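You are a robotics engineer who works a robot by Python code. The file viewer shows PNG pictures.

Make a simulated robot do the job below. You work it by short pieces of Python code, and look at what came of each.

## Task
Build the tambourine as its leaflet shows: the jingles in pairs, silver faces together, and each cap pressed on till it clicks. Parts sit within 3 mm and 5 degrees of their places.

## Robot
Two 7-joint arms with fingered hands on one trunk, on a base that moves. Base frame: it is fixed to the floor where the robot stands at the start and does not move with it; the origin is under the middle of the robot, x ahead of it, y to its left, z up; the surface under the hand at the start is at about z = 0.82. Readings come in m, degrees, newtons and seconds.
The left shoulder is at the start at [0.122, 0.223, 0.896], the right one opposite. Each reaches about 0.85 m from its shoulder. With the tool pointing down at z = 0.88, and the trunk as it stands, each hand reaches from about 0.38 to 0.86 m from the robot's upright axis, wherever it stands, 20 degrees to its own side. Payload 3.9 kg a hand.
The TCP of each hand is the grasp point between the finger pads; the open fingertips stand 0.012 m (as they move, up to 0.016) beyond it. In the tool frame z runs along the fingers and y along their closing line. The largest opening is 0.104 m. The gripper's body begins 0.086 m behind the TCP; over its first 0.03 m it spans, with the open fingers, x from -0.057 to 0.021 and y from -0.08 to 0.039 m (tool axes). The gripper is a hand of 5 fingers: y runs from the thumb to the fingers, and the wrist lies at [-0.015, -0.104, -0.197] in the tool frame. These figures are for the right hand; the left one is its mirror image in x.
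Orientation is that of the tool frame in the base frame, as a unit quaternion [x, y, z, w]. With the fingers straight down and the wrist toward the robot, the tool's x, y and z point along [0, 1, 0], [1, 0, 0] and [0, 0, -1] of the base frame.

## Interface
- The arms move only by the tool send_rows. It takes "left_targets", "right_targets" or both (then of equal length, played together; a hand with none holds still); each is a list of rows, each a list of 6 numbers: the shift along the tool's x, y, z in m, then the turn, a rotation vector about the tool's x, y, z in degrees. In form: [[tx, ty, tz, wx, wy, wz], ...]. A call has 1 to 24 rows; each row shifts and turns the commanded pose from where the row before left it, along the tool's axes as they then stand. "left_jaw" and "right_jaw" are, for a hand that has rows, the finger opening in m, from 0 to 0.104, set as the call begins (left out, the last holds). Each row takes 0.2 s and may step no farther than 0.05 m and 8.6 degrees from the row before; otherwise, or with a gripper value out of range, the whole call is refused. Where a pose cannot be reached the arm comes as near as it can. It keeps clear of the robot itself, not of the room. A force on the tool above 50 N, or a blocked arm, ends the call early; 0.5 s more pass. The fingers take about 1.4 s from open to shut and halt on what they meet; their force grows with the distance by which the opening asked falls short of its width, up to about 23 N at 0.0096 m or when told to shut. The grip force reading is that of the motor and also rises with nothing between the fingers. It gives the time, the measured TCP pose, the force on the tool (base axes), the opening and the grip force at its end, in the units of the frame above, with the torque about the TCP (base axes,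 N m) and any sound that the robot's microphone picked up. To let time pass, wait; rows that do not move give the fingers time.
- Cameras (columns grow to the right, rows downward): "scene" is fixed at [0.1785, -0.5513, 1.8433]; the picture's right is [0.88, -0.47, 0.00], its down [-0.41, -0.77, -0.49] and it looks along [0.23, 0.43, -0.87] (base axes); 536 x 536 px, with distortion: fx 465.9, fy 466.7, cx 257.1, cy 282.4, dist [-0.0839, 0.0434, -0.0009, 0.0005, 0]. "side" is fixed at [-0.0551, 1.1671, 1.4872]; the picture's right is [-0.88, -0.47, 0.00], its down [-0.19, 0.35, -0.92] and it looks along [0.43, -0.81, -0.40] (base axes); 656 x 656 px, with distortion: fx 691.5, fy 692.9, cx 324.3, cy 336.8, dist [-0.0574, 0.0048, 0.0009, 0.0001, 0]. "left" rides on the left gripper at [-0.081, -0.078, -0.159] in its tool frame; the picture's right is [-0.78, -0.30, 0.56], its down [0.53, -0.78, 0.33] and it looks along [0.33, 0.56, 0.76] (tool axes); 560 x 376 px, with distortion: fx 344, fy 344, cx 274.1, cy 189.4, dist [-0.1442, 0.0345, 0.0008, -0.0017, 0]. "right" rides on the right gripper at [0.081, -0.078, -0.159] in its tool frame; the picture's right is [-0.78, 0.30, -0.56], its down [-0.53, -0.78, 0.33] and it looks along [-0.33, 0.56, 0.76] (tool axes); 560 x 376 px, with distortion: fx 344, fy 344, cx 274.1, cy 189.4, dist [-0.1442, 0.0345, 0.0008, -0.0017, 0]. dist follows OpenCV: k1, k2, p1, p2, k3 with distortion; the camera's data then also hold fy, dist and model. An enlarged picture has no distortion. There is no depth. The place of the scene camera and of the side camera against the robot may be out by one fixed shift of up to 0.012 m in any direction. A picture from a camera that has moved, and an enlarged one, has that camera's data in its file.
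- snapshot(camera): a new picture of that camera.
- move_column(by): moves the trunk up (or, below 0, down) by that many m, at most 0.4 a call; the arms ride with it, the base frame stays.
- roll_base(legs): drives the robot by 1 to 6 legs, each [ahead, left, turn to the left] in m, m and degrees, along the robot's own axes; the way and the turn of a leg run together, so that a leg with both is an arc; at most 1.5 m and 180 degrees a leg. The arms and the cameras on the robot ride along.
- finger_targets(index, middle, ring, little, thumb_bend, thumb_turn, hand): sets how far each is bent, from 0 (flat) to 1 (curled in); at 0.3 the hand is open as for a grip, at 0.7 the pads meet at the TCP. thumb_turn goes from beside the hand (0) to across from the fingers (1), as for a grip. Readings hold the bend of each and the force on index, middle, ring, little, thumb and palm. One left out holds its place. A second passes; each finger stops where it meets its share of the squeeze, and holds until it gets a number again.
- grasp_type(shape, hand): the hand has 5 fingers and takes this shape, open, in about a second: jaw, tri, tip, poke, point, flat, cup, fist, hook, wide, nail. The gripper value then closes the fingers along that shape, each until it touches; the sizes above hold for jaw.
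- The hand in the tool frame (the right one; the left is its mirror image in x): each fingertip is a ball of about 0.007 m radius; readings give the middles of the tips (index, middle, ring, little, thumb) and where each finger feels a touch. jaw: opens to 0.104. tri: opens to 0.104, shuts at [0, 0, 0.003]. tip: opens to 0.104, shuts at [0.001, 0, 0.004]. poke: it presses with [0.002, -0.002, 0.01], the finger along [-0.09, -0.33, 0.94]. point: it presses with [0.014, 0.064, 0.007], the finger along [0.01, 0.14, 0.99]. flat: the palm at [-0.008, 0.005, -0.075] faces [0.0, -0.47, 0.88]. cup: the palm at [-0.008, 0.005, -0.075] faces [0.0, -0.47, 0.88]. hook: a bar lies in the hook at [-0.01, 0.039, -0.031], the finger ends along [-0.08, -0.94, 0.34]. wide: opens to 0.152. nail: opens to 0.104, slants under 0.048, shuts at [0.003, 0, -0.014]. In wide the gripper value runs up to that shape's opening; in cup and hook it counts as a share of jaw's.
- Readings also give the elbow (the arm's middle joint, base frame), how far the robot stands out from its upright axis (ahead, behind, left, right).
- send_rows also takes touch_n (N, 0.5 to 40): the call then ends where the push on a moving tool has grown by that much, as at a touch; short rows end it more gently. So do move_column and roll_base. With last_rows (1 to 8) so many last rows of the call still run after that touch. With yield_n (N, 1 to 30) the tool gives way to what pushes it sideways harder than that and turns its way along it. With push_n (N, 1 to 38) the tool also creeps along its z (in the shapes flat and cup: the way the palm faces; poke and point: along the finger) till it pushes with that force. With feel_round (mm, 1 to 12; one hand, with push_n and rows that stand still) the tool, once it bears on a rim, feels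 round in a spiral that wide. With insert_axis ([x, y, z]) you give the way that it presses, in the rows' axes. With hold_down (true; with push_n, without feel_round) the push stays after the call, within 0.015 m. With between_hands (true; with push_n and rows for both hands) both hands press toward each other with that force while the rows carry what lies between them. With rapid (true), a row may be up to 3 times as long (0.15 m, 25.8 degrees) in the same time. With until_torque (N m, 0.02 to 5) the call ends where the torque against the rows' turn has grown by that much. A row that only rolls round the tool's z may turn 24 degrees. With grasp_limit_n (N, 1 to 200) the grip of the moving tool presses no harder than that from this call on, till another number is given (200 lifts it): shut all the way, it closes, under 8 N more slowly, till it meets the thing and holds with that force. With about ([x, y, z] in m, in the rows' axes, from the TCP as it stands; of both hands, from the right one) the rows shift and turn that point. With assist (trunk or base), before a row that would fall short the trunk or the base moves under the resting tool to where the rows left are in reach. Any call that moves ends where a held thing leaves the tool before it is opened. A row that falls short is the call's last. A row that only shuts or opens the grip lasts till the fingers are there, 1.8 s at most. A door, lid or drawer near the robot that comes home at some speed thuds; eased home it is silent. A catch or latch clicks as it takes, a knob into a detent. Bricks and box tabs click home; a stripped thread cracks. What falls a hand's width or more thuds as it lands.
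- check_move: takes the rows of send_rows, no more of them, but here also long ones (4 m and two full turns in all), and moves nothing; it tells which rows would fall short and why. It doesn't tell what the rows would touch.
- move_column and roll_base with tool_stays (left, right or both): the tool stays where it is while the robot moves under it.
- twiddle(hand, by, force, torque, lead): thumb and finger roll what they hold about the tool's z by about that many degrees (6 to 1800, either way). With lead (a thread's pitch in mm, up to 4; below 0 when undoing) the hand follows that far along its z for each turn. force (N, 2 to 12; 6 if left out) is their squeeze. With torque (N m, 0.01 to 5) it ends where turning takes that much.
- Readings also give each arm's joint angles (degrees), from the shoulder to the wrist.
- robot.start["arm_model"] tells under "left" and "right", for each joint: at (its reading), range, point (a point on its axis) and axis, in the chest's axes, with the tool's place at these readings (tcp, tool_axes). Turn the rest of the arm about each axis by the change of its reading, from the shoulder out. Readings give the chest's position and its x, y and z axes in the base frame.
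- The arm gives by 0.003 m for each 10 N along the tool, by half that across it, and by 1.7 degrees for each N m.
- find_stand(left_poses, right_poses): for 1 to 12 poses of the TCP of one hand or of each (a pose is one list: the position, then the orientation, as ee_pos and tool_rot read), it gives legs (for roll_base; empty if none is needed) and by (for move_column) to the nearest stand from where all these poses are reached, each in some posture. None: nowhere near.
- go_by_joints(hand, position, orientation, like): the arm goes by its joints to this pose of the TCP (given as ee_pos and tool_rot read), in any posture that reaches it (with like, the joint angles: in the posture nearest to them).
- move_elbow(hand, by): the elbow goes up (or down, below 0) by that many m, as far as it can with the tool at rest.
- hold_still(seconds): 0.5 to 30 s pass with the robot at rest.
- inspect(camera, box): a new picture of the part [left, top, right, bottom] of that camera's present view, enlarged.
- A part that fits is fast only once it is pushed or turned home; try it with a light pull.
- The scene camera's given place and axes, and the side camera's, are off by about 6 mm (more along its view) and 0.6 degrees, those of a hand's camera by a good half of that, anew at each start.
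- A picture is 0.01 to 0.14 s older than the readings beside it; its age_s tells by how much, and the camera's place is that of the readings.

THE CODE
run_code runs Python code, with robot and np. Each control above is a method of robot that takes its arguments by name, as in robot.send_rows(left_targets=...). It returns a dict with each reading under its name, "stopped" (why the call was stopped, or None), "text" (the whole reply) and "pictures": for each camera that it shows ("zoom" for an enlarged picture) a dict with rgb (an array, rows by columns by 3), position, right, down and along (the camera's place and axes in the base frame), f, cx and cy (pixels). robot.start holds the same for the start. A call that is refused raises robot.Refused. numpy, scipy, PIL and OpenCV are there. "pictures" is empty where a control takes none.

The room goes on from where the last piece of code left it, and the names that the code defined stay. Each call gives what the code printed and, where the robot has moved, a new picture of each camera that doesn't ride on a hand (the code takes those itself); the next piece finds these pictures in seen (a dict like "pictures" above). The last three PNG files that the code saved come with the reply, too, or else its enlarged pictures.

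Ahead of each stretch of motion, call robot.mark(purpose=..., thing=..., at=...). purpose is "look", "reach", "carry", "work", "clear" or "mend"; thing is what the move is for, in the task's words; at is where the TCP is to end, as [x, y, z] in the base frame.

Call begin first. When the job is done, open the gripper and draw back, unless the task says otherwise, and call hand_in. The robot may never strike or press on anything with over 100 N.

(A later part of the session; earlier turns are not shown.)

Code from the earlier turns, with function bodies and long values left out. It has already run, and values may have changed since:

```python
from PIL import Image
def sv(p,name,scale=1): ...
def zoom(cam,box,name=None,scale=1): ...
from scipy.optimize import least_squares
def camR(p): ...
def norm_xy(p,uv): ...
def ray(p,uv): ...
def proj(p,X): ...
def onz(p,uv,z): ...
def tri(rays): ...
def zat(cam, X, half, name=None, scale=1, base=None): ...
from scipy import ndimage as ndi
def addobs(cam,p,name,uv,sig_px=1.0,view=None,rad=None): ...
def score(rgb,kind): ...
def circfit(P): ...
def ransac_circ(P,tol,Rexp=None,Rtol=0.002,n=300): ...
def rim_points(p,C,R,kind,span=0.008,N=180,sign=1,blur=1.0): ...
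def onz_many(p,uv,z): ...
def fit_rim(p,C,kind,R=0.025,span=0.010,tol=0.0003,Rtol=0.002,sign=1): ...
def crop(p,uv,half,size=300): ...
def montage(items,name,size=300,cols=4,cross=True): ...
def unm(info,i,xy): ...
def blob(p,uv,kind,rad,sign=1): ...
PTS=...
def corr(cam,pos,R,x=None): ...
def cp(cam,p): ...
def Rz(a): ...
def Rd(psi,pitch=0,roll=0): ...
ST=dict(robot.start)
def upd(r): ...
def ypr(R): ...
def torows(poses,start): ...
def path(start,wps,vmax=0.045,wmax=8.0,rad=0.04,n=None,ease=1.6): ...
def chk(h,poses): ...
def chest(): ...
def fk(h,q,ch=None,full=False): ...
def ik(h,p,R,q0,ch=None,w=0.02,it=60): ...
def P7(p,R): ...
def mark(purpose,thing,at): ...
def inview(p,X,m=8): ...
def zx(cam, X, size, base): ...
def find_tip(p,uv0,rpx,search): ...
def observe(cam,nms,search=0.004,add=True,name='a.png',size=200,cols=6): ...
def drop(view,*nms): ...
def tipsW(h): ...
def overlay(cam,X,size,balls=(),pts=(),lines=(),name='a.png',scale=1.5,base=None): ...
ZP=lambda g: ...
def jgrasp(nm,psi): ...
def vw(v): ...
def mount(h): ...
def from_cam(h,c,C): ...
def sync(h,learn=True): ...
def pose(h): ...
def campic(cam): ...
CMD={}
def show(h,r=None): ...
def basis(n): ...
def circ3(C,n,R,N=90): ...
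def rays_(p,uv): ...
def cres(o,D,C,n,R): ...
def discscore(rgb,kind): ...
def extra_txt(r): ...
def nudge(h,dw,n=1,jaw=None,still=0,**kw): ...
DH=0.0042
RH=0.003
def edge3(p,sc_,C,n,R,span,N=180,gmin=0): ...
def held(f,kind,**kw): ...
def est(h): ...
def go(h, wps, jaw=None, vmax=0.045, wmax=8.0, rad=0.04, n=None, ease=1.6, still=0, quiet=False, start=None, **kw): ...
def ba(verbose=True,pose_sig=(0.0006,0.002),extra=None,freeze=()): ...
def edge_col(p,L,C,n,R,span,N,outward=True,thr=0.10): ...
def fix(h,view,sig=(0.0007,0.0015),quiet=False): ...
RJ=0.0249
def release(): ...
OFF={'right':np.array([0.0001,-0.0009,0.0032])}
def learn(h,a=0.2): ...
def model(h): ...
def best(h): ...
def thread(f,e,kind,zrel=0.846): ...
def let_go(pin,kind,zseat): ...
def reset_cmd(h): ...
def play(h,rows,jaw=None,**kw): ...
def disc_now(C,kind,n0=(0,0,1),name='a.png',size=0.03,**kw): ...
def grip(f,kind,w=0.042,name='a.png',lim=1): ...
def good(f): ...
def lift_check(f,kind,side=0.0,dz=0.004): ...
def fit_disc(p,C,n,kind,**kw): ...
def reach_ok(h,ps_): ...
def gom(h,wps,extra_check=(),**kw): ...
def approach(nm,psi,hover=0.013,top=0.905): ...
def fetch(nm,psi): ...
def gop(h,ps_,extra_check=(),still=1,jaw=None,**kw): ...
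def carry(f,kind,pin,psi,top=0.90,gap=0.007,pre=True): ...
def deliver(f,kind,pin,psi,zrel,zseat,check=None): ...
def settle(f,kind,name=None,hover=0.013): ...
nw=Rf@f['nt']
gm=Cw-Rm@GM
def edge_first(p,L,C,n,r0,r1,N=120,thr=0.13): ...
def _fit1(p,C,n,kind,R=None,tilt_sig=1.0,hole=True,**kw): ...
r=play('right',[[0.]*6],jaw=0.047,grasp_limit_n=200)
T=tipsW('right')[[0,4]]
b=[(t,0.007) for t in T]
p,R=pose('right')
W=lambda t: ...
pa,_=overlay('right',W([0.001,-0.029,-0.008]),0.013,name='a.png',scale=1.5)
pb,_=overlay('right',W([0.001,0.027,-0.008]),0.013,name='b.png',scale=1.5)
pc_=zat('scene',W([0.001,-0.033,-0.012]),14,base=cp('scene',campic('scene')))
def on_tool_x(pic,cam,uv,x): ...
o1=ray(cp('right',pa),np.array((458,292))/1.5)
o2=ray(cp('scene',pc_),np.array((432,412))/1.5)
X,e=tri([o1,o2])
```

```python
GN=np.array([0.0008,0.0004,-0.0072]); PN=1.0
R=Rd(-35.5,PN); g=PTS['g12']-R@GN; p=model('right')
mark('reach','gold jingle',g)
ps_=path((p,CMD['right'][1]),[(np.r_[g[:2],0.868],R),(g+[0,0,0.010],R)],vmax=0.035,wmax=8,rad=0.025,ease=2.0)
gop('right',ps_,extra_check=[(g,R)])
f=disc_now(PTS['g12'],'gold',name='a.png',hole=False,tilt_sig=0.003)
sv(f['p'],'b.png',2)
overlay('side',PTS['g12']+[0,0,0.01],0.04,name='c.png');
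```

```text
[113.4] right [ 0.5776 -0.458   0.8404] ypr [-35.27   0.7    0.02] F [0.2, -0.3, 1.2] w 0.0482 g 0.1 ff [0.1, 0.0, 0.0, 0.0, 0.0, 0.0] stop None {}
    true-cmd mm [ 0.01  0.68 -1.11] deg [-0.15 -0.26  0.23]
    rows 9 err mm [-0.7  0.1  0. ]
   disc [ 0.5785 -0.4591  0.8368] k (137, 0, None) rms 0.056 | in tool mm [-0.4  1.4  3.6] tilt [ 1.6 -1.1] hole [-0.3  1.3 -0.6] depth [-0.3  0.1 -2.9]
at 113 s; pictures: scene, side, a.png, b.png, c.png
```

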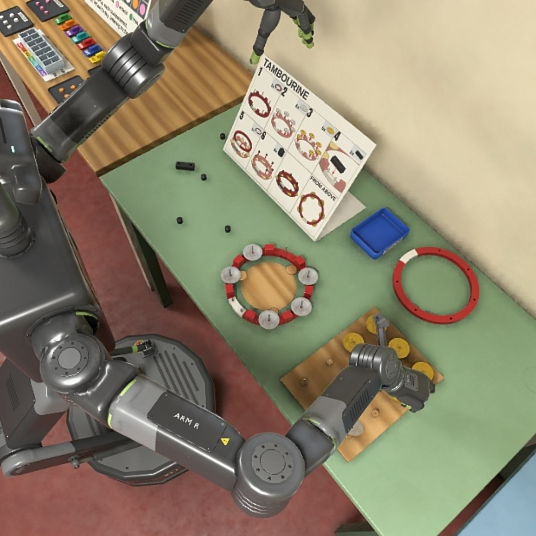

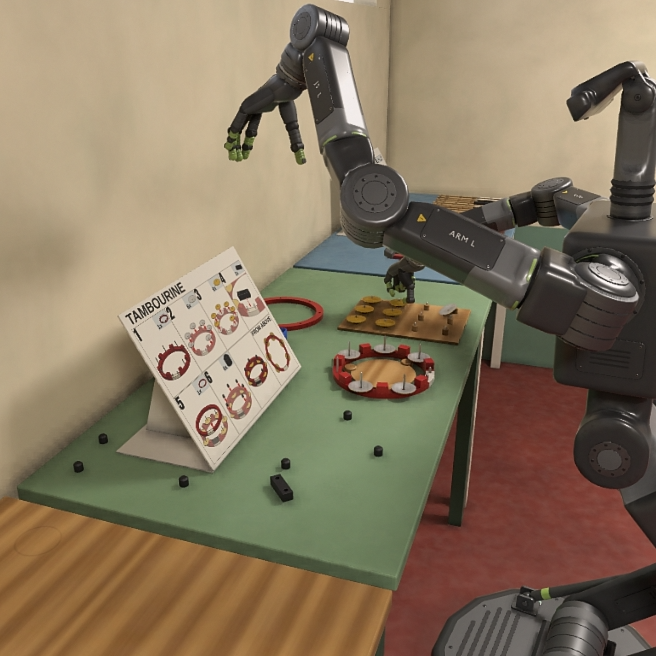

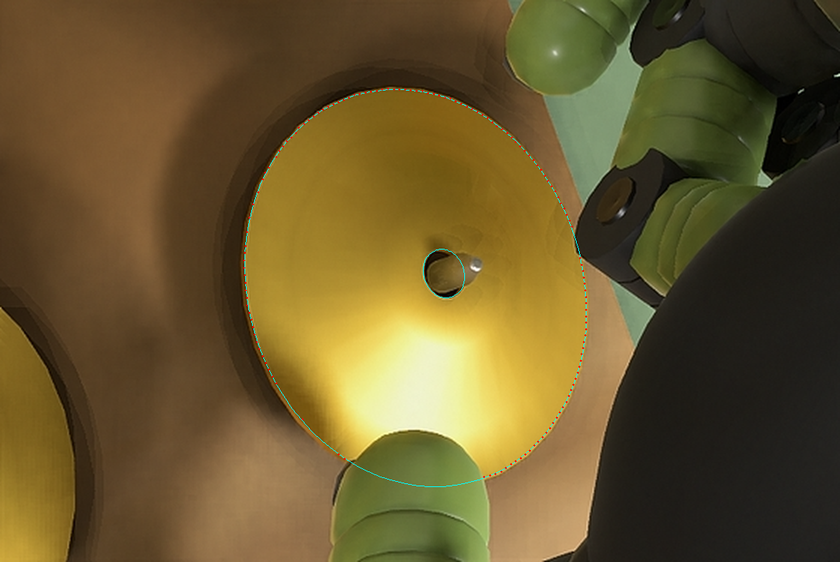

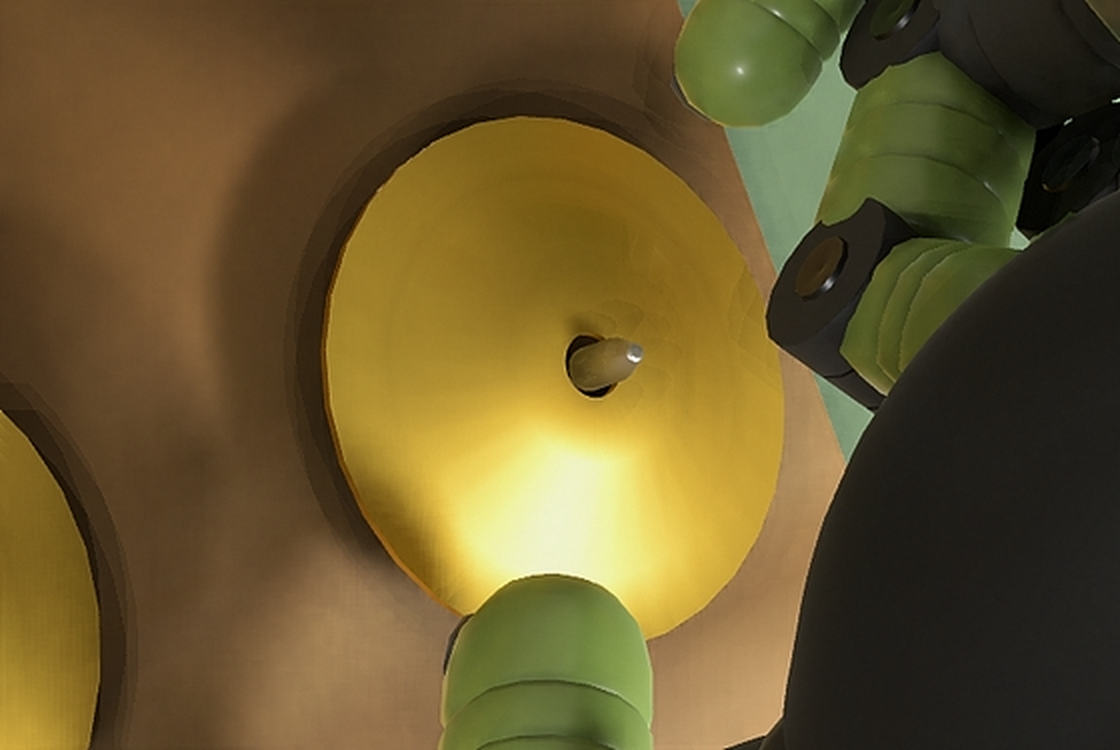

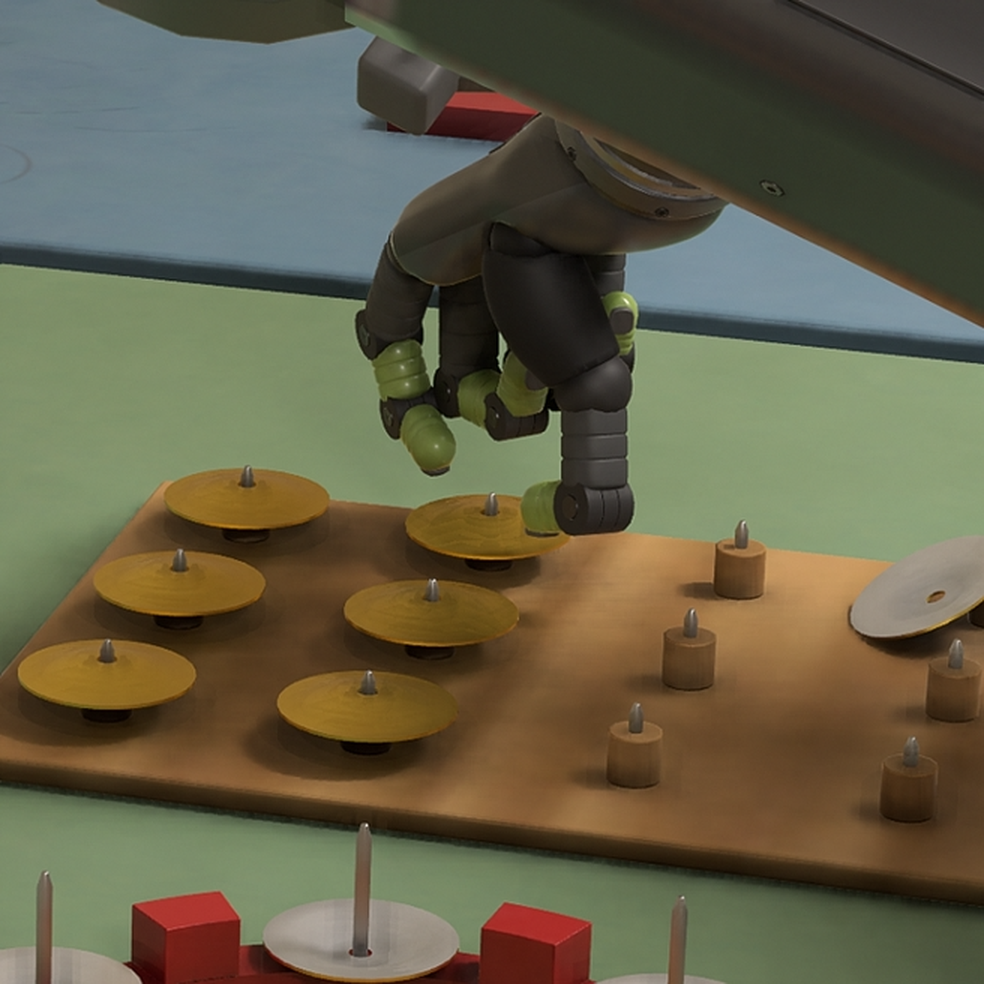

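```python
TH=0.001
def cres2(o,D,C,n,R):
    e=cres(o,D,C,n,R); eb=cres(o,D,C-TH*n,n,R)
    return np.where((eb<e)&(np.abs(eb)<np.abs(e)),eb,e)
def _fit1(p,C,n,kind,R=None,tilt_sig=1.0,hole=True,**kw):
    R=R or RJ; o=np.array(p['position']); n=np.array(n,float)/np.linalg.norm(n); n0=n[:2]/n[2]; x=np.r_[C,n0]
    nn=lambda x:np.r_[x[3:],1]/np.linalg.norm(np.r_[x[3:],1]); s=-DH if kind=='silver' else DH; Dh=np.zeros((0,3)); uh=np.zeros((0,2)); cr=cres
    rs=lambda x:np.r_[cr(o,D,x[:3],nn(x),R),cres(o,Dh,x[:3]+s*nn(x),nn(x),RH)]
    L=np.log(ndi.gaussian_filter(p['rgb'].astype(float),(0.5,0.5,0))+25)
    for k in range(4):
        if k<2: uv=edge_first(p,L,x[:3],nn(x),R-(0.007,0.002)[k],R+(0.007,0.002)[k])
        else:
            uv=edge_col(p,L,x[:3],nn(x),R,0.0009 if kind=='silver' else 0.0012,180)
            if hole: uh=edge_col(p,L,x[:3]+s*nn(x),nn(x),RH,0.0011,60,False); Dh=rays_(p,uh) if len(uh) else np.zeros((0,3))
        D=rays_(p,uv)
        if kind=='gold' and k>=1: cr=cres2
        for fs in((0.001,0.0003,0.0001) if k<2 else (0.0002,0.00007)):
            rob=lambda x:np.r_[(lambda e:np.sign(e)*np.sqrt(np.log1p((e/fs)**2)))(rs(x)),(x[3:]-n0)/tilt_sig]
            x=least_squares(rob,x,x_scale=[.001]*3+[.03]*2,max_nfev=60).x
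    e=cr(o,D,x[:3],nn(x),R); m=np.abs(e)<0.00015; eh=cres(o,Dh,x[:3]+s*nn(x),nn(x),RH); mh=np.abs(eh)<0.0002
    return dict(C=x[:3],n=nn(x),H=x[:3]+s*nn(x),k=(int(m.sum()),int(mh.sum()),round(float(eh[mh].mean()*1000),2) if mh.any() else None),rms=e[m].std(),uv=np.r_[uv[m],uh[mh]])
f=disc_now(PTS['g12'],'gold',name=None,hole=True)
f=disc_now(PTS['g12'],'gold',name='a.png',hole=True,tilt_sig=0.001)
```

```text
disc [ 0.5784 -0.4592  0.8368] k (139, 37, 0.12) rms 0.06 | in tool mm [-0.4  1.4  3.7] tilt [ 1.6 -1.2] hole [-0.3  1.3 -0.5] depth [-0.3  0.1 -3. ]
   disc [ 0.5783 -0.4588  0.8376] k (113, 14, 0.03) rms 0.08 | in tool mm [-0.2  1.1  2.8] tilt [ 0.1 -0.1] hole [-0.2  1.1 -1.4] depth [ 0.3  0.3 -1.6]
at 113 s; pictures: a.png
```

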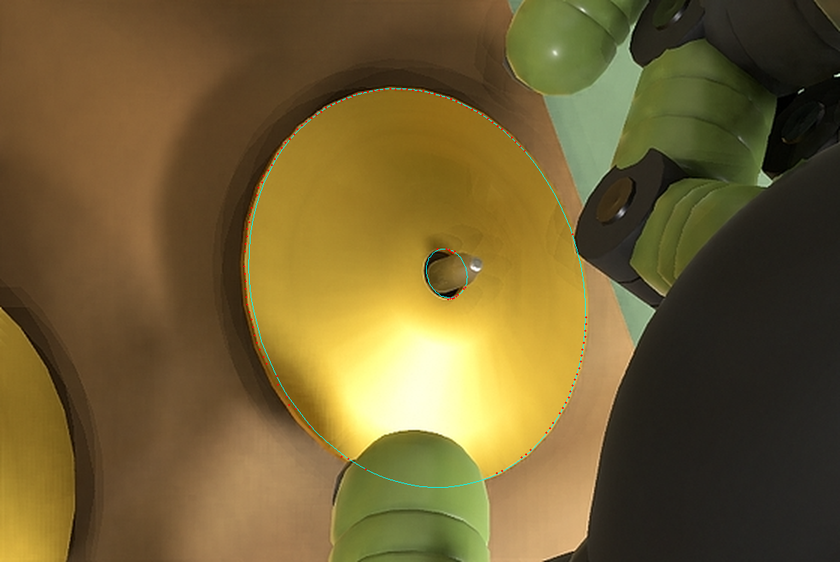

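```python
pc=f['pc']; tp_,tR=pose('right')
for TH in(0.0005,0.0007,0.0009):
    for DH in(0.0037,0.004):
        g_=_fit1(pc,f['C'],[0,0,1],'gold',tilt_sig=0.002); g2=_fit1(pc,g_['C'],[0,0,1],'gold')
        print(TH,DH,g_['k'],((g_['C']-tp_)@tR*1000).round(1),'| free',g2['k'],((g2['C']-tp_)@tR*1000).round(1),np.degrees(g2['n'][:2]).round(1))
```

```text
0.0005 0.0037 (138, 39, 0.09) [-0.2  1.2  3. ] | free (149, 36, 0.08) [-0.5  1.5  3.6] [0.1 1.6]
0.0005 0.004 (130, 25, 0.08) [-0.1  1.1  2.8] | free (149, 29, 0.12) [-0.5  1.6  3.7] [0.2 1.7]
0.0007 0.0037 (134, 37, 0.1) [-0.2  1.2  2.9] | free (151, 38, 0.11) [-0.6  1.6  3.7] [0.3 1.5]
0.0007 0.004 (137, 21, 0.06) [-0.2  1.2  3. ] | free (141, 39, 0.08) [-0.4  1.4  3.6] [-0.1  2.1]
0.0009 0.0037 (133, 29, 0.11) [-0.3  1.3  3.1] | free (142, 38, 0.04) [-0.4  1.4  3.6] [0.1 1.8]
0.0009 0.004 (134, 20, 0.04) [-0.3  1.3  3.1] | free (142, 40, 0.08) [-0.4  1.4  3.6] [-0.1  2. ]
at 113 s; pictures: none, as the robot has not moved
```

```python
TH=0.0009; DH=0.004
f=disc_now(PTS['g12'],'gold',name=None)
d=f['Ct']-GN; d[:2]*=0.8
r=play('right',[[d[0],d[1],d[2]/3,0,0,0],[0,0,d[2]/3,0,0,0],[0,0,d[2]/3,0,0,0]]); show('right',r); learn('right')
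f=disc_now(PTS['g12'],'gold',name='a.png')
def nail_views(C):
    p,R=pose('right'); ims=[]
    for t in([0.001,0.026,-0.007],[0.001,-0.026,-0.007]): ims.append(overlay('right',p+R@np.array(t),0.013,name=None,scale=1)[1])
    pz=zat('side',C+[0,0,0.005],20,base=cp('side',campic('side')))
    im=Image.new('RGB',(560+750,750)); im.paste(ims[0],(0,0)); im.paste(ims[1],(0,375)); im.paste(Image.fromarray(pz['rgb']).resize((750,750),Image.LANCZOS),(560,0)); im.save('b.png')
nail_views(f['C'])
```

```text
disc [ 0.5784 -0.4591  0.8368] k (139, 40, 0.08) rms 0.059 | in tool mm [-0.4  1.4  3.6] tilt [ 1.6 -1.2] hole [-0.3  1.2 -0.4] depth [-0.2  0.2 -2.9]
[114.3] right [ 0.5771 -0.4602  0.8296] ypr [-35.26   0.65  -0.1 ] F [0.1, -0.1, 0.1] w 0.0482 g 0.0 ff [0.0, 0.0, 0.0, 0.0, 0.0, 0.1] stop None {}
    true-cmd mm [-0.39 -0.35 -1.2 ] deg [-0.28 -0.22  0.24]
   disc [ 0.5782 -0.4598  0.8361] k (130, 34, 0.07) rms 0.059 | in tool mm [ 0.9  0.7 -6.5] tilt [ 1.6 -1. ] hole [  1.    0.5 -10.5] depth [ 9.8 10.1  7.3]
at 114 s; pictures: scene, side, a.png, b.png
```

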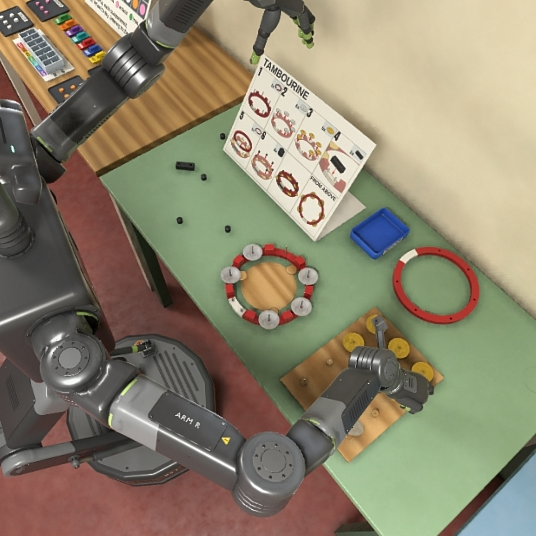

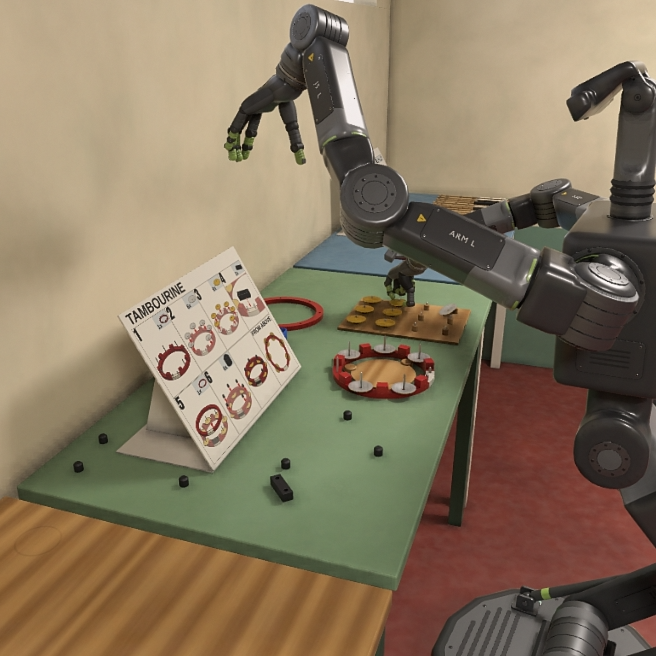

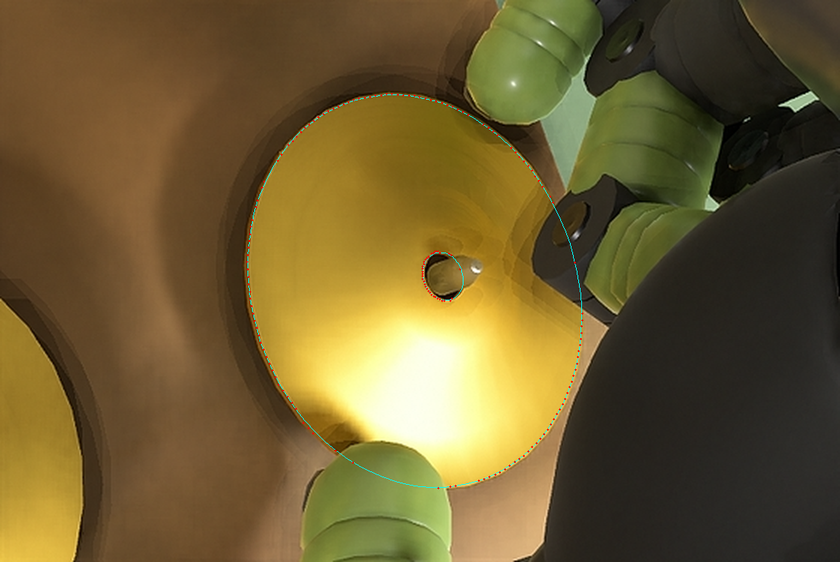

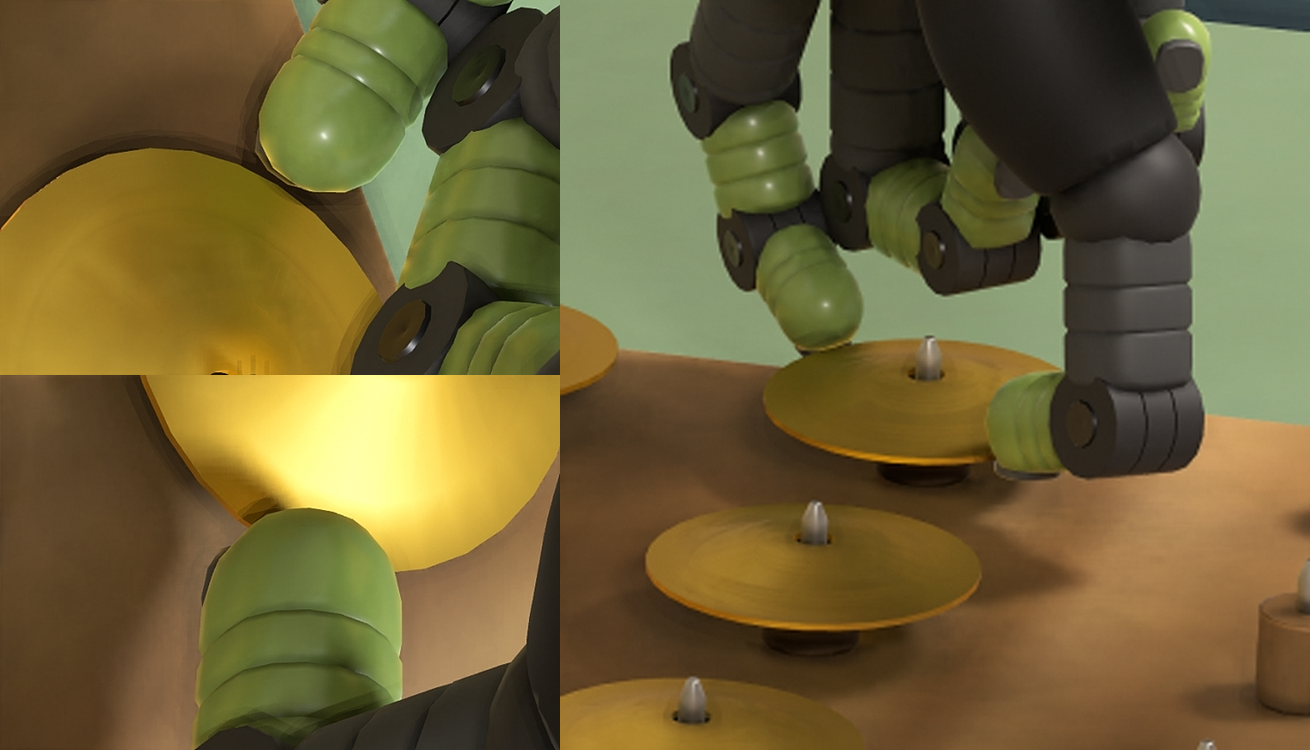

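```python
r=play('right',[[0,0.0002,0.001,0,0,0]]); f=disc_now(PTS['g12'],'gold',name=None)
r=play('right',[[0.]*6],jaw=0.036,grasp_limit_n=3); show('right',r); print(ST['right_fingertips'])
f=held(f,'gold'); nail_views(f['C'])
```

```text
disc [ 0.5822 -0.4651  0.8298] k (74, 26, 0.02) rms 0.082 | in tool mm [-3.5  7.9 -0.5] tilt [5.9 2.7] hole [-3.1  8.  -4.5] depth [1.2 2.9 2.6]
[115.5] right [ 0.5778 -0.4578  0.8298] ypr [-35.34   0.67  -0.04] F [-0.7, 0.5, 0.9] w 0.0439 g 3.1 ff [1.5, 0.1, 0.0, 0.0, 1.9, 0.0] stop None {'right_touch': [[0.0019, 0.0245, -0.0125], None, None, None, [0.0, -0.025, -0.008]]}
    true-cmd mm [ 0.18  2.1  -0.  ] deg [-0.22 -0.25  0.16]
[[0.0012, 0.0297, -0.0142], [-0.0088, -0.0039, -0.0489], [-0.0249, -0.007, -0.0568], [-0.0359, -0.0074, -0.064], [0.0009, -0.0307, -0.0143]]
   disc [ 0.5789 -0.4588  0.8364] k (112, 16, -0.06) rms 0.071 | in tool mm [-0.2  1.4 -6.6] tilt [ 2.  -6.1] hole [ -0.    0.9 -10.6] depth [11.9 12.4  5.2]
at 116 s; pictures: scene, side, a.png, b.png
```

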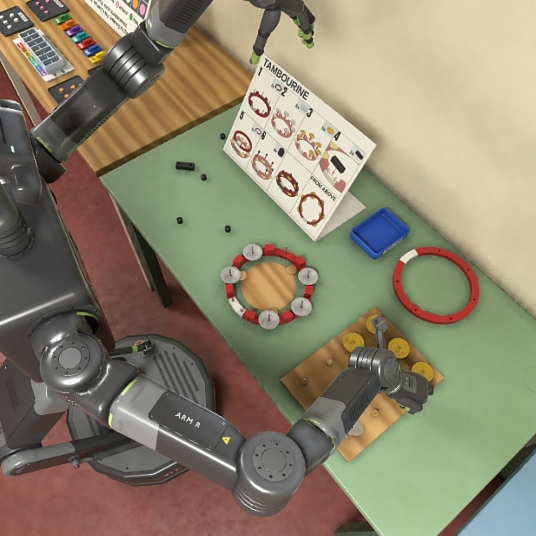

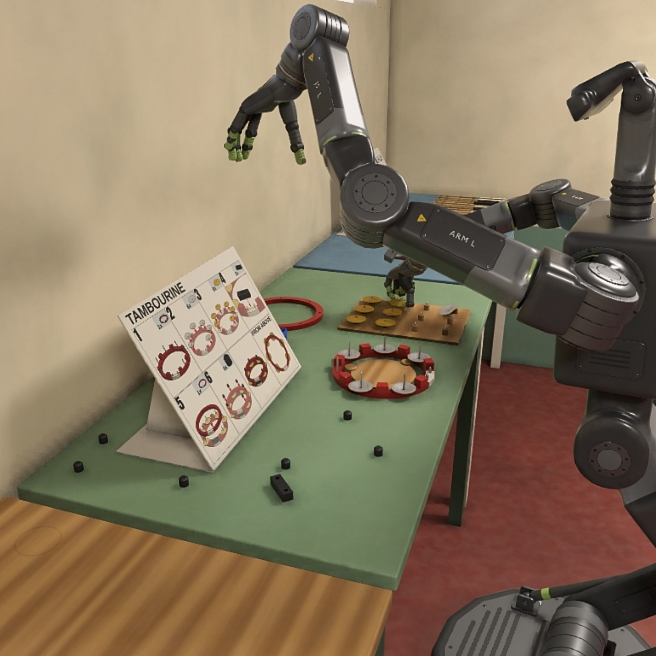

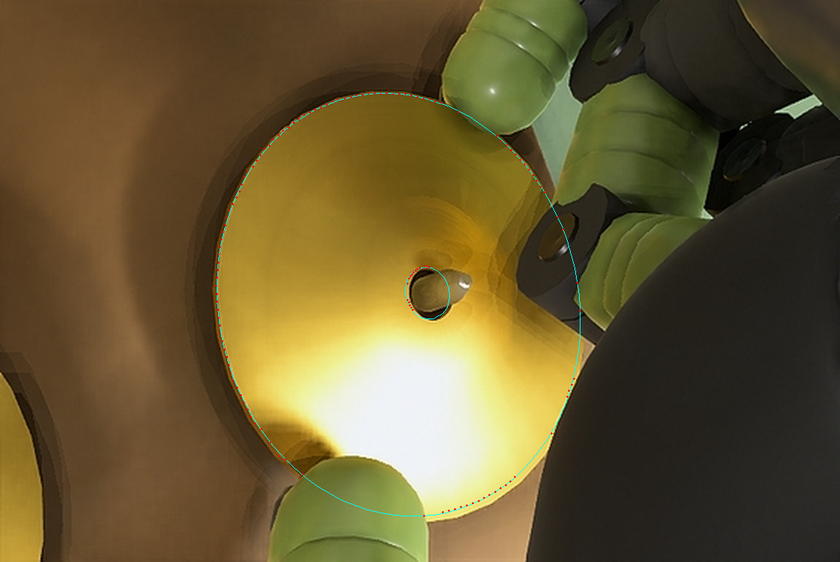

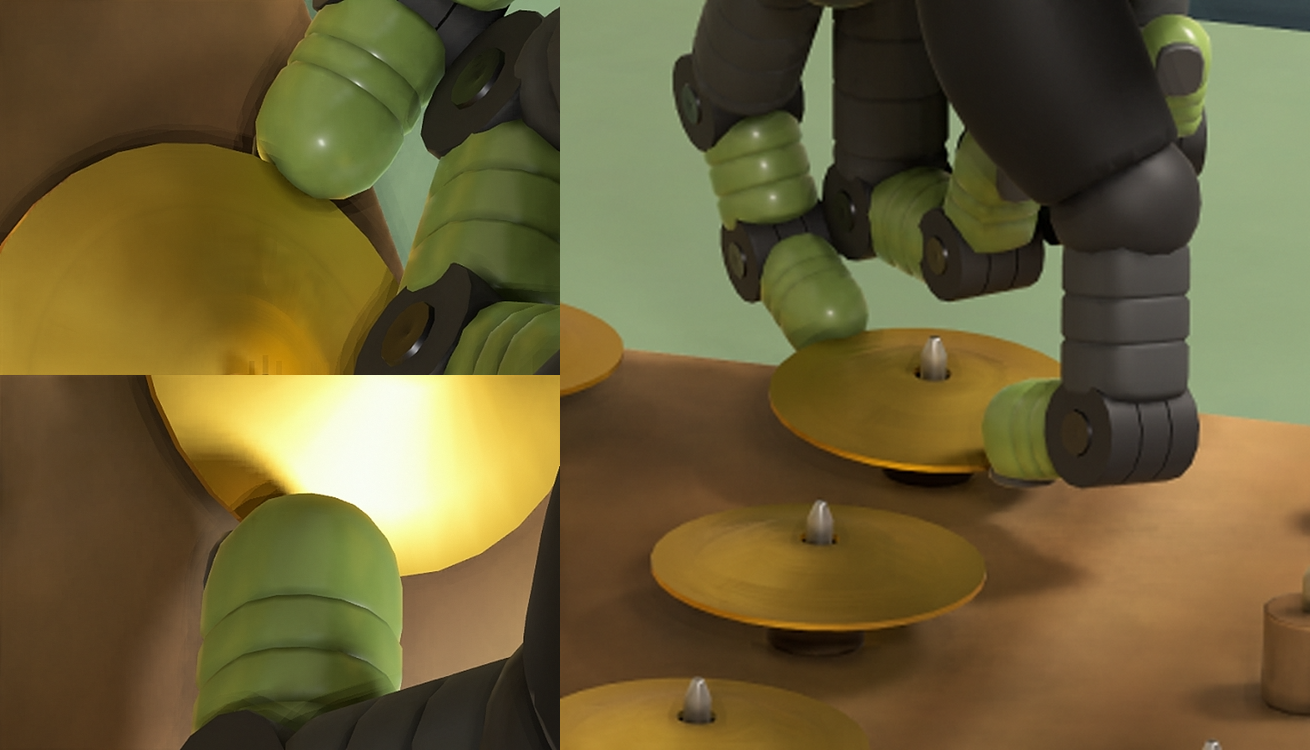

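```python
def edge_col(p,L,C,n,R,span,N,outward=True,thr=0.07):
    a,b,n=basis(np.array(n,float)); H,W=L.shape[:2]; out=[]; span=span+0.0003; rr=np.linspace(R-span,R+span,101)[:,None]
    if not outward: rr=rr[::-1]
    for t in np.linspace(0,2*np.pi,N,endpoint=False):
        uv=proj(p,C+rr*(a*np.cos(t)+b*np.sin(t)))
        if not((uv[:,0]>1)&(uv[:,0]<W-2)&(uv[:,1]>1)&(uv[:,1]<H-2)).all(): continue
        v=np.stack([ndi.map_coordinates(L[...,k],[uv[:,1],uv[:,0]],order=1) for k in range(3)],1)
        s=max(int(round(0.9/np.linalg.norm(uv[1]-uv[0]))),1); d=v[2*s:]-v[:-2*s]; m=d.mean(1,keepdims=True); d=np.sqrt(((d-m)**2).sum(1)*4+m[:,0]**2*0.5)
        if len(d)<10 or d.max()<thr: continue
        hit=np.nonzero(d>max(thr,0.55*d.max()))[0]; i=hit[0]
        while i+1<len(d) and d[i+1]>=d[i]: i+=1
        if 0<i<len(d)-1: out.append(uv[i+s])
    return np.array(out).reshape(-1,2)
_ef=edge_first
def edge_first(p,L,C,n,r0,r1,N=120,thr=0.17): return _ef(p,L,C,n,r0,r1,N,thr)
p,R=pose('right'); f=disc_now(p+R@np.array([0.001,0,-0.009]),'gold',n0=f['n'])
```

```text
disc [ 0.5784 -0.4574  0.8384] k (118, 34, -0.08) rms 0.063 | in tool mm [ 0.6  0.2 -8.7] tilt [ 2.  -4.6] hole [  0.8  -0.2 -12.7] depth [13.4 13.9  8. ]
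at 116 s; pictures: a.png
```

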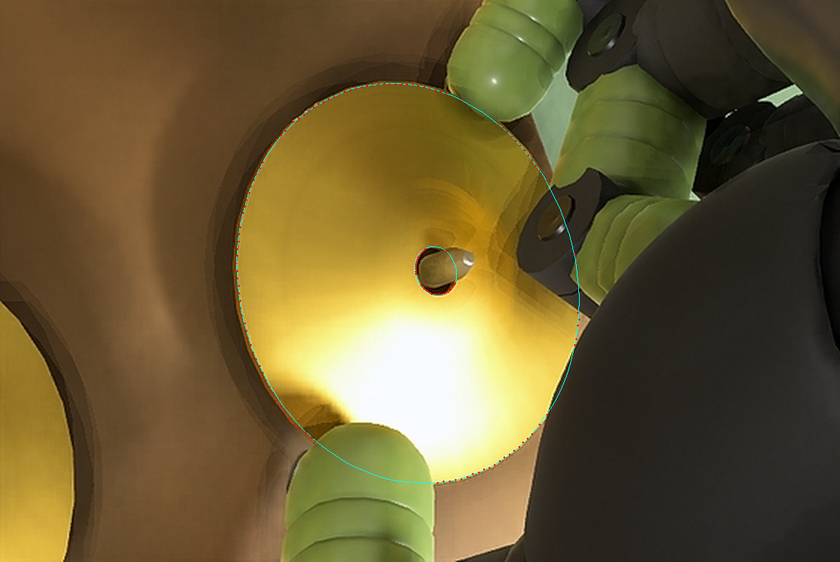

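```python
r=nudge('right',[0,0,0.0035],n=2,still=2); show('right',r); print(ST['right_fingertips'])
f=held(f,'gold',name=None)
r=upd(robot.hold_still(seconds=1.5)); sync('right'); show('right',r); print(ST['right_fingertips'])
f=held(f,'gold'); nail_views(f['C'])
```

```text
[116.5] right [ 0.5781 -0.4584  0.8328] ypr [-35.45   0.63  -0.06] F [0.3, 0.2, -0.5] w 0.042 g 3.5 ff [3.7, 0.0, 0.0, 0.0, 4.6, 0.0] stop None {'right_touch': [[-0.0013, 0.0234, -0.008], None, None, None, [0.0029, -0.0246, -0.0076]]}
    true-cmd mm [ 0.52  1.56 -0.42] deg [-0.26 -0.27  0.05]
[[0.0007, 0.0281, -0.0141], [-0.0088, -0.0048, -0.0531], [-0.0247, -0.0061, -0.0604], [-0.0362, -0.0068, -0.067], [0.0005, -0.0302, -0.0148]]
   disc [ 0.5796 -0.4588  0.8392] k (122, 30, 0.0) rms 0.069 | in tool mm [ 0.5  1.4 -6.4] tilt [3.9 0.6] hole [  0.8   1.4 -10.4] depth [8.7 9.6 7.9]
[118.0] right [ 0.5783 -0.4584  0.8328] ypr [-35.45   0.62  -0.06] F [0.2, -0.1, -0.1] w 0.042 g 2.8 ff [3.7, 0.1, 0.0, 0.0, 4.6, 0.0] stop None {'right_touch': [[-0.0009, 0.0241, -0.0073], None, None, None, [0.0022, -0.025, -0.0075]]}
    true-cmd mm [ 0.64  1.55 -0.41] deg [-0.26 -0.28  0.05]
[[0.0007, 0.0281, -0.0141], [-0.0088, -0.0048, -0.0531], [-0.0247, -0.0061, -0.0604], [-0.0362, -0.0068, -0.067], [0.0005, -0.0302, -0.0148]]
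   disc [ 0.5797 -0.4586  0.8395] k (117, 28, -0.0) rms 0.07 | in tool mm [ 0.7  1.3 -6.6] tilt [3.9 0.9] hole [  0.9   1.3 -10.6] depth [8.8 9.8 8.3]
at 118 s; pictures: scene, side, a.png, b.png
```

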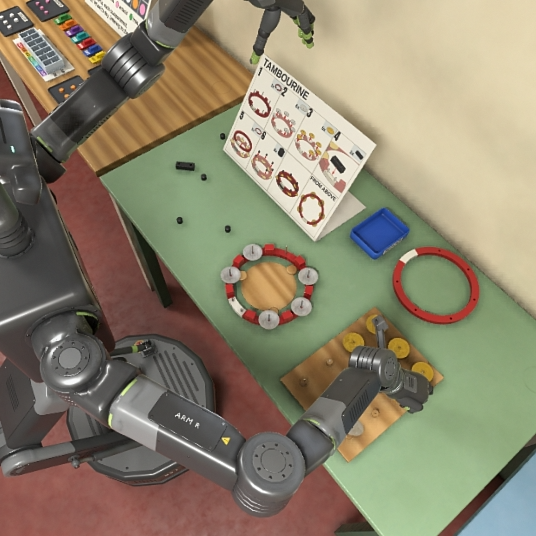

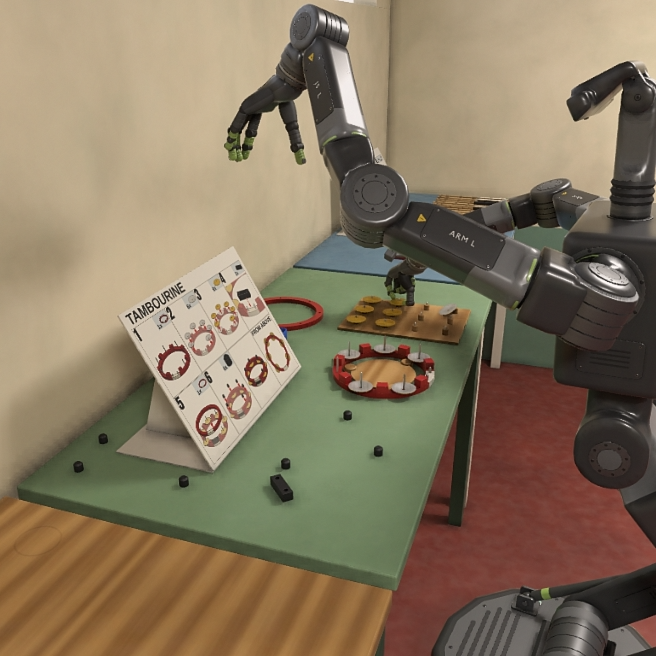

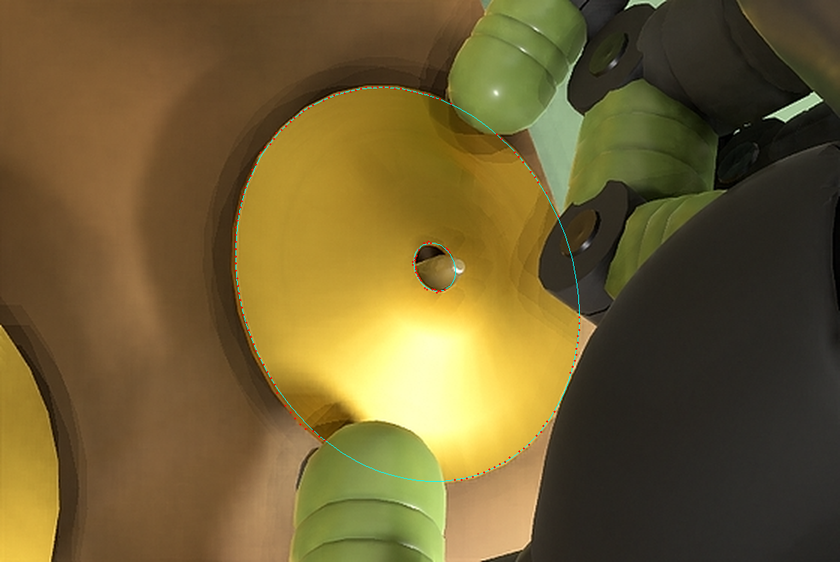

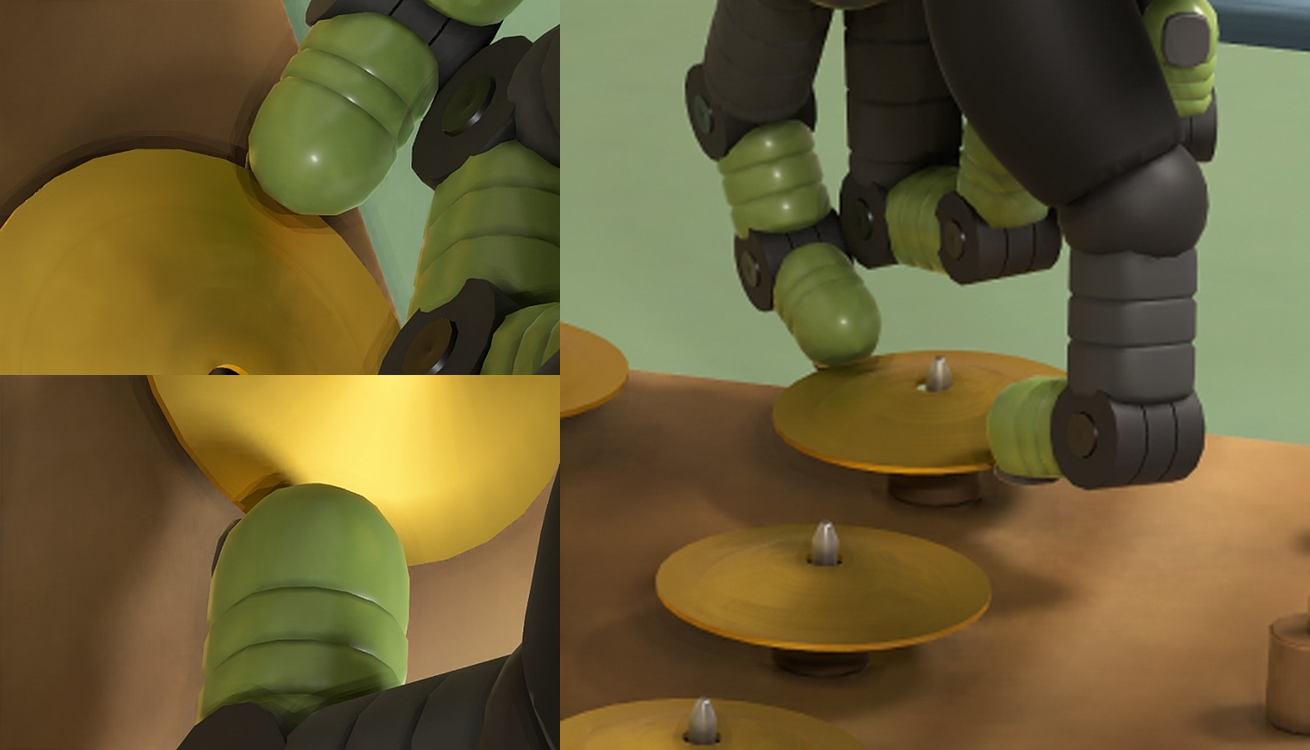

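```python
import inspect as _i
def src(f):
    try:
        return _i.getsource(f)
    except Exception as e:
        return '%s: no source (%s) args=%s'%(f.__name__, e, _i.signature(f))
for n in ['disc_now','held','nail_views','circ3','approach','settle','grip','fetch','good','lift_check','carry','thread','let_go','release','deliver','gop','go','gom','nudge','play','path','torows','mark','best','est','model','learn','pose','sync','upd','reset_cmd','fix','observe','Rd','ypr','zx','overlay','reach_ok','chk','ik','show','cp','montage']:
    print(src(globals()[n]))
```

```text
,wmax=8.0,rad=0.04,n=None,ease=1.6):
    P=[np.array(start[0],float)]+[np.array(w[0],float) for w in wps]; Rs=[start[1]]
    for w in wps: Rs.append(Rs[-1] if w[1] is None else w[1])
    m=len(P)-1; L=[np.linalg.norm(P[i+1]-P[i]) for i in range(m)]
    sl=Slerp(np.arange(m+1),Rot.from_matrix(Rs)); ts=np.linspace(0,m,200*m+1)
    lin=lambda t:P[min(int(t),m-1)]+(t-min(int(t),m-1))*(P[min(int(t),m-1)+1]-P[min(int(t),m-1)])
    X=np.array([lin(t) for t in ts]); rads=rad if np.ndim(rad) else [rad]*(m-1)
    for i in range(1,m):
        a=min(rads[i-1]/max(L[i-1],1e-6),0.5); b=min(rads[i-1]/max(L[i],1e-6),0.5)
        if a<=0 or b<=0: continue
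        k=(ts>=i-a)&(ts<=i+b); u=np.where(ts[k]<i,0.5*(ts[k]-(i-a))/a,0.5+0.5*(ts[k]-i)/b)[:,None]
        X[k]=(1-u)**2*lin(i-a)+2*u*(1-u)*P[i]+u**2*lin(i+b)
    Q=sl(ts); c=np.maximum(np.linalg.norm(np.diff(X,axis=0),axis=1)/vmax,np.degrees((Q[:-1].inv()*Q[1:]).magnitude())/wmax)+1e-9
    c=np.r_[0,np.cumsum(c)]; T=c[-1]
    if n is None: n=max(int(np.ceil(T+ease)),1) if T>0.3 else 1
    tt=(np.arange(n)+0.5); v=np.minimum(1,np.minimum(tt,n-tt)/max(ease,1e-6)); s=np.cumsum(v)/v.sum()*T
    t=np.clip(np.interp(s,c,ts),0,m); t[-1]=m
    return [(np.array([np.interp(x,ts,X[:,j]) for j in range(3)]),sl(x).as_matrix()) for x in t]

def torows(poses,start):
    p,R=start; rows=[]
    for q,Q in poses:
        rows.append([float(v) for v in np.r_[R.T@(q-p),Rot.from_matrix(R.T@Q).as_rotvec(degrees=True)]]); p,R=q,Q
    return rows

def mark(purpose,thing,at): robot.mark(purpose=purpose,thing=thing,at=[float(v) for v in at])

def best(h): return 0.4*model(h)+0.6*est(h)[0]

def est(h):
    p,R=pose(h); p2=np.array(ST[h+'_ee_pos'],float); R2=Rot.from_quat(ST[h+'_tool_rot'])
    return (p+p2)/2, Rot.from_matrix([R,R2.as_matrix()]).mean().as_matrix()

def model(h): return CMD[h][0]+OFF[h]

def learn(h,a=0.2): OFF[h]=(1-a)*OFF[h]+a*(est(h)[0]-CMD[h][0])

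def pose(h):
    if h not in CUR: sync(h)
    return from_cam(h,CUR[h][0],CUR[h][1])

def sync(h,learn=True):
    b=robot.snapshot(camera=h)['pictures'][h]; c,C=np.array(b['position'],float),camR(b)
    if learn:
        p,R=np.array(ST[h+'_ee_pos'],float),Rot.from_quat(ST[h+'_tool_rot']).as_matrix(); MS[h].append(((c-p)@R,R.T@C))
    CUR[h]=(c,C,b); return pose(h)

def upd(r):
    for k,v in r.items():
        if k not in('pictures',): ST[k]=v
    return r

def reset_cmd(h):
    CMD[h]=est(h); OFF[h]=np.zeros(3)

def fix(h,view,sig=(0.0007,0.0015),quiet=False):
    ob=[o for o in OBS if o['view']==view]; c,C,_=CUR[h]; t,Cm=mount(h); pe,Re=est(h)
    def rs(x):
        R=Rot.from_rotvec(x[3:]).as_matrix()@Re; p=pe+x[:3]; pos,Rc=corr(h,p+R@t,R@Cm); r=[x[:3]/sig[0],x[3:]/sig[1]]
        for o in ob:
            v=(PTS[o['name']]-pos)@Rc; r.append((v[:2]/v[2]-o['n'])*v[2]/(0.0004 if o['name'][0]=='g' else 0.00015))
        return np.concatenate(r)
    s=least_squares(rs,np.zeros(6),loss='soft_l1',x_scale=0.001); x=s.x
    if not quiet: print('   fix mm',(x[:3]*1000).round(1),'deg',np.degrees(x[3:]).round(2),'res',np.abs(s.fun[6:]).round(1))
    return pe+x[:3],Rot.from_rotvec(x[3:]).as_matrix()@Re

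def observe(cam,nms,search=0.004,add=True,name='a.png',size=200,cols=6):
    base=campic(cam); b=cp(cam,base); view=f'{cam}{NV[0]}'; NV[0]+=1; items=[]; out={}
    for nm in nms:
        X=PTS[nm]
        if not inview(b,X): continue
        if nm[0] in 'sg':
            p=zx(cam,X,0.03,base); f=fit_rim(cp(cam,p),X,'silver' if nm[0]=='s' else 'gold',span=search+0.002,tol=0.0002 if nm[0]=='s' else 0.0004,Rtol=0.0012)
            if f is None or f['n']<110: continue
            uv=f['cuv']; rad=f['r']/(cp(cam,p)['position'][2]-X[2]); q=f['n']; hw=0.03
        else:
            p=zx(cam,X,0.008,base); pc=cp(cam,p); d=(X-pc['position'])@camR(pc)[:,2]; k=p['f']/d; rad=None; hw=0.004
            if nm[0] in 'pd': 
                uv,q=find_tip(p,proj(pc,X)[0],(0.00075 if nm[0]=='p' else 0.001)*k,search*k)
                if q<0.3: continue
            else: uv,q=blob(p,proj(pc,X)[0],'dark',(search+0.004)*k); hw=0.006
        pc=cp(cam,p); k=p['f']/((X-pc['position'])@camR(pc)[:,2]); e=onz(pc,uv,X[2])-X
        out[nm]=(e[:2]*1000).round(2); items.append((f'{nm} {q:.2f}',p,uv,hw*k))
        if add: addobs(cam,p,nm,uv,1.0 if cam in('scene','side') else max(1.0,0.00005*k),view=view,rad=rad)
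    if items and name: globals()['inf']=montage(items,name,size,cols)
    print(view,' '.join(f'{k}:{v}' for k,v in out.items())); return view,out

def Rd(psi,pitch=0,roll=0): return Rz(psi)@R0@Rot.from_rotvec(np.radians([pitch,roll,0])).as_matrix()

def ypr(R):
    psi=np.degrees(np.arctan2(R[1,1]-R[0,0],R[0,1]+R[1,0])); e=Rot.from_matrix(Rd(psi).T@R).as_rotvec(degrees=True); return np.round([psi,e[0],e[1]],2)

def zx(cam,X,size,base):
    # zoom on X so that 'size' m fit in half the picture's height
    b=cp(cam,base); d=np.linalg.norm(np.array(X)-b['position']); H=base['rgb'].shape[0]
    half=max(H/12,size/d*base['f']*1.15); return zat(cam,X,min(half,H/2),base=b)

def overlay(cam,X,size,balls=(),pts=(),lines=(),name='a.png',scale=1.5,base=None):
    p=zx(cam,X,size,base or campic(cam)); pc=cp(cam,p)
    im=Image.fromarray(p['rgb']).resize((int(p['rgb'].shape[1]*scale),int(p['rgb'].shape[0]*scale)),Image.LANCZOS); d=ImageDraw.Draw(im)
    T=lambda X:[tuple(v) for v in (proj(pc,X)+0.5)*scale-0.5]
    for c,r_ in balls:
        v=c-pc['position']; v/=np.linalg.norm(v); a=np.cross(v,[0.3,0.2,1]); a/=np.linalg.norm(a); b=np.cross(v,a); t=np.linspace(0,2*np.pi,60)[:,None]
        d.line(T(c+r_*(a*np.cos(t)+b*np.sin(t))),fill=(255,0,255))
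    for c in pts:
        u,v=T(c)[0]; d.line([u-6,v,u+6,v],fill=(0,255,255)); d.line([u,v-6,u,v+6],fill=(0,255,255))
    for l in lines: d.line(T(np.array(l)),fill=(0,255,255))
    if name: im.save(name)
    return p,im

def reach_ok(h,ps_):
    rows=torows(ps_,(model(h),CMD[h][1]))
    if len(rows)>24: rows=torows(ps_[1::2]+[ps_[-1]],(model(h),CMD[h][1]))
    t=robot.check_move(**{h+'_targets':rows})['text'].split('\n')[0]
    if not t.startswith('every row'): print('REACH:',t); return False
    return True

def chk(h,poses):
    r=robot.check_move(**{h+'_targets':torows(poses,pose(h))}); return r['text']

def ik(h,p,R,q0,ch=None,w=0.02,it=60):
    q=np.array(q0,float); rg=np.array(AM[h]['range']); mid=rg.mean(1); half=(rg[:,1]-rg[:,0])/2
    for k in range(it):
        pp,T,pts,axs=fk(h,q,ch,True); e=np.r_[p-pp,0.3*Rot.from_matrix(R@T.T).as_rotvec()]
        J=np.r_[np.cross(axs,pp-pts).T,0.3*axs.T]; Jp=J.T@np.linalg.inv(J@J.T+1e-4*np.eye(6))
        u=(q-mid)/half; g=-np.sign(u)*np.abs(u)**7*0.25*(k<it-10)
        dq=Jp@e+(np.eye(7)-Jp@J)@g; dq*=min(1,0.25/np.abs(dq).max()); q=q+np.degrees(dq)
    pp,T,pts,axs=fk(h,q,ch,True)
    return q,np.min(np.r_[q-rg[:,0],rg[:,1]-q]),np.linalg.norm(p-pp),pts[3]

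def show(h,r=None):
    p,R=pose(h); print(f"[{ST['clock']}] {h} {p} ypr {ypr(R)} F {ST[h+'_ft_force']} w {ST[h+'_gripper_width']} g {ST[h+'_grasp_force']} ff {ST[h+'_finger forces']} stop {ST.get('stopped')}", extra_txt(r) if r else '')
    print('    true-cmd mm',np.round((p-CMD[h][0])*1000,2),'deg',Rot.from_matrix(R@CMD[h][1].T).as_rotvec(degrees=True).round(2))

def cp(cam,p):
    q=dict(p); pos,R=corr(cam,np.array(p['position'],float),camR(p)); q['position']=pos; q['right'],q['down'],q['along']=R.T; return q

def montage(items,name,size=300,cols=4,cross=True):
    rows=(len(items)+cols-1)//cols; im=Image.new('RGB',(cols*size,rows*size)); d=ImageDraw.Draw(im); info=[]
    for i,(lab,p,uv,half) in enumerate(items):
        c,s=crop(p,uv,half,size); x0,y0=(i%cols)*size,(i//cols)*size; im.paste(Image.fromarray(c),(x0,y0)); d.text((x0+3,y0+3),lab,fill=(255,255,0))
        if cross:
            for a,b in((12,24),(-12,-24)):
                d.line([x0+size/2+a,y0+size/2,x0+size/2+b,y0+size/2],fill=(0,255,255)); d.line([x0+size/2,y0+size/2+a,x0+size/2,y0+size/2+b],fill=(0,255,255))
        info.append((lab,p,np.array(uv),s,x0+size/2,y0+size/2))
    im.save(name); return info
at 118 s; pictures: none, as the robot has not moved
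```

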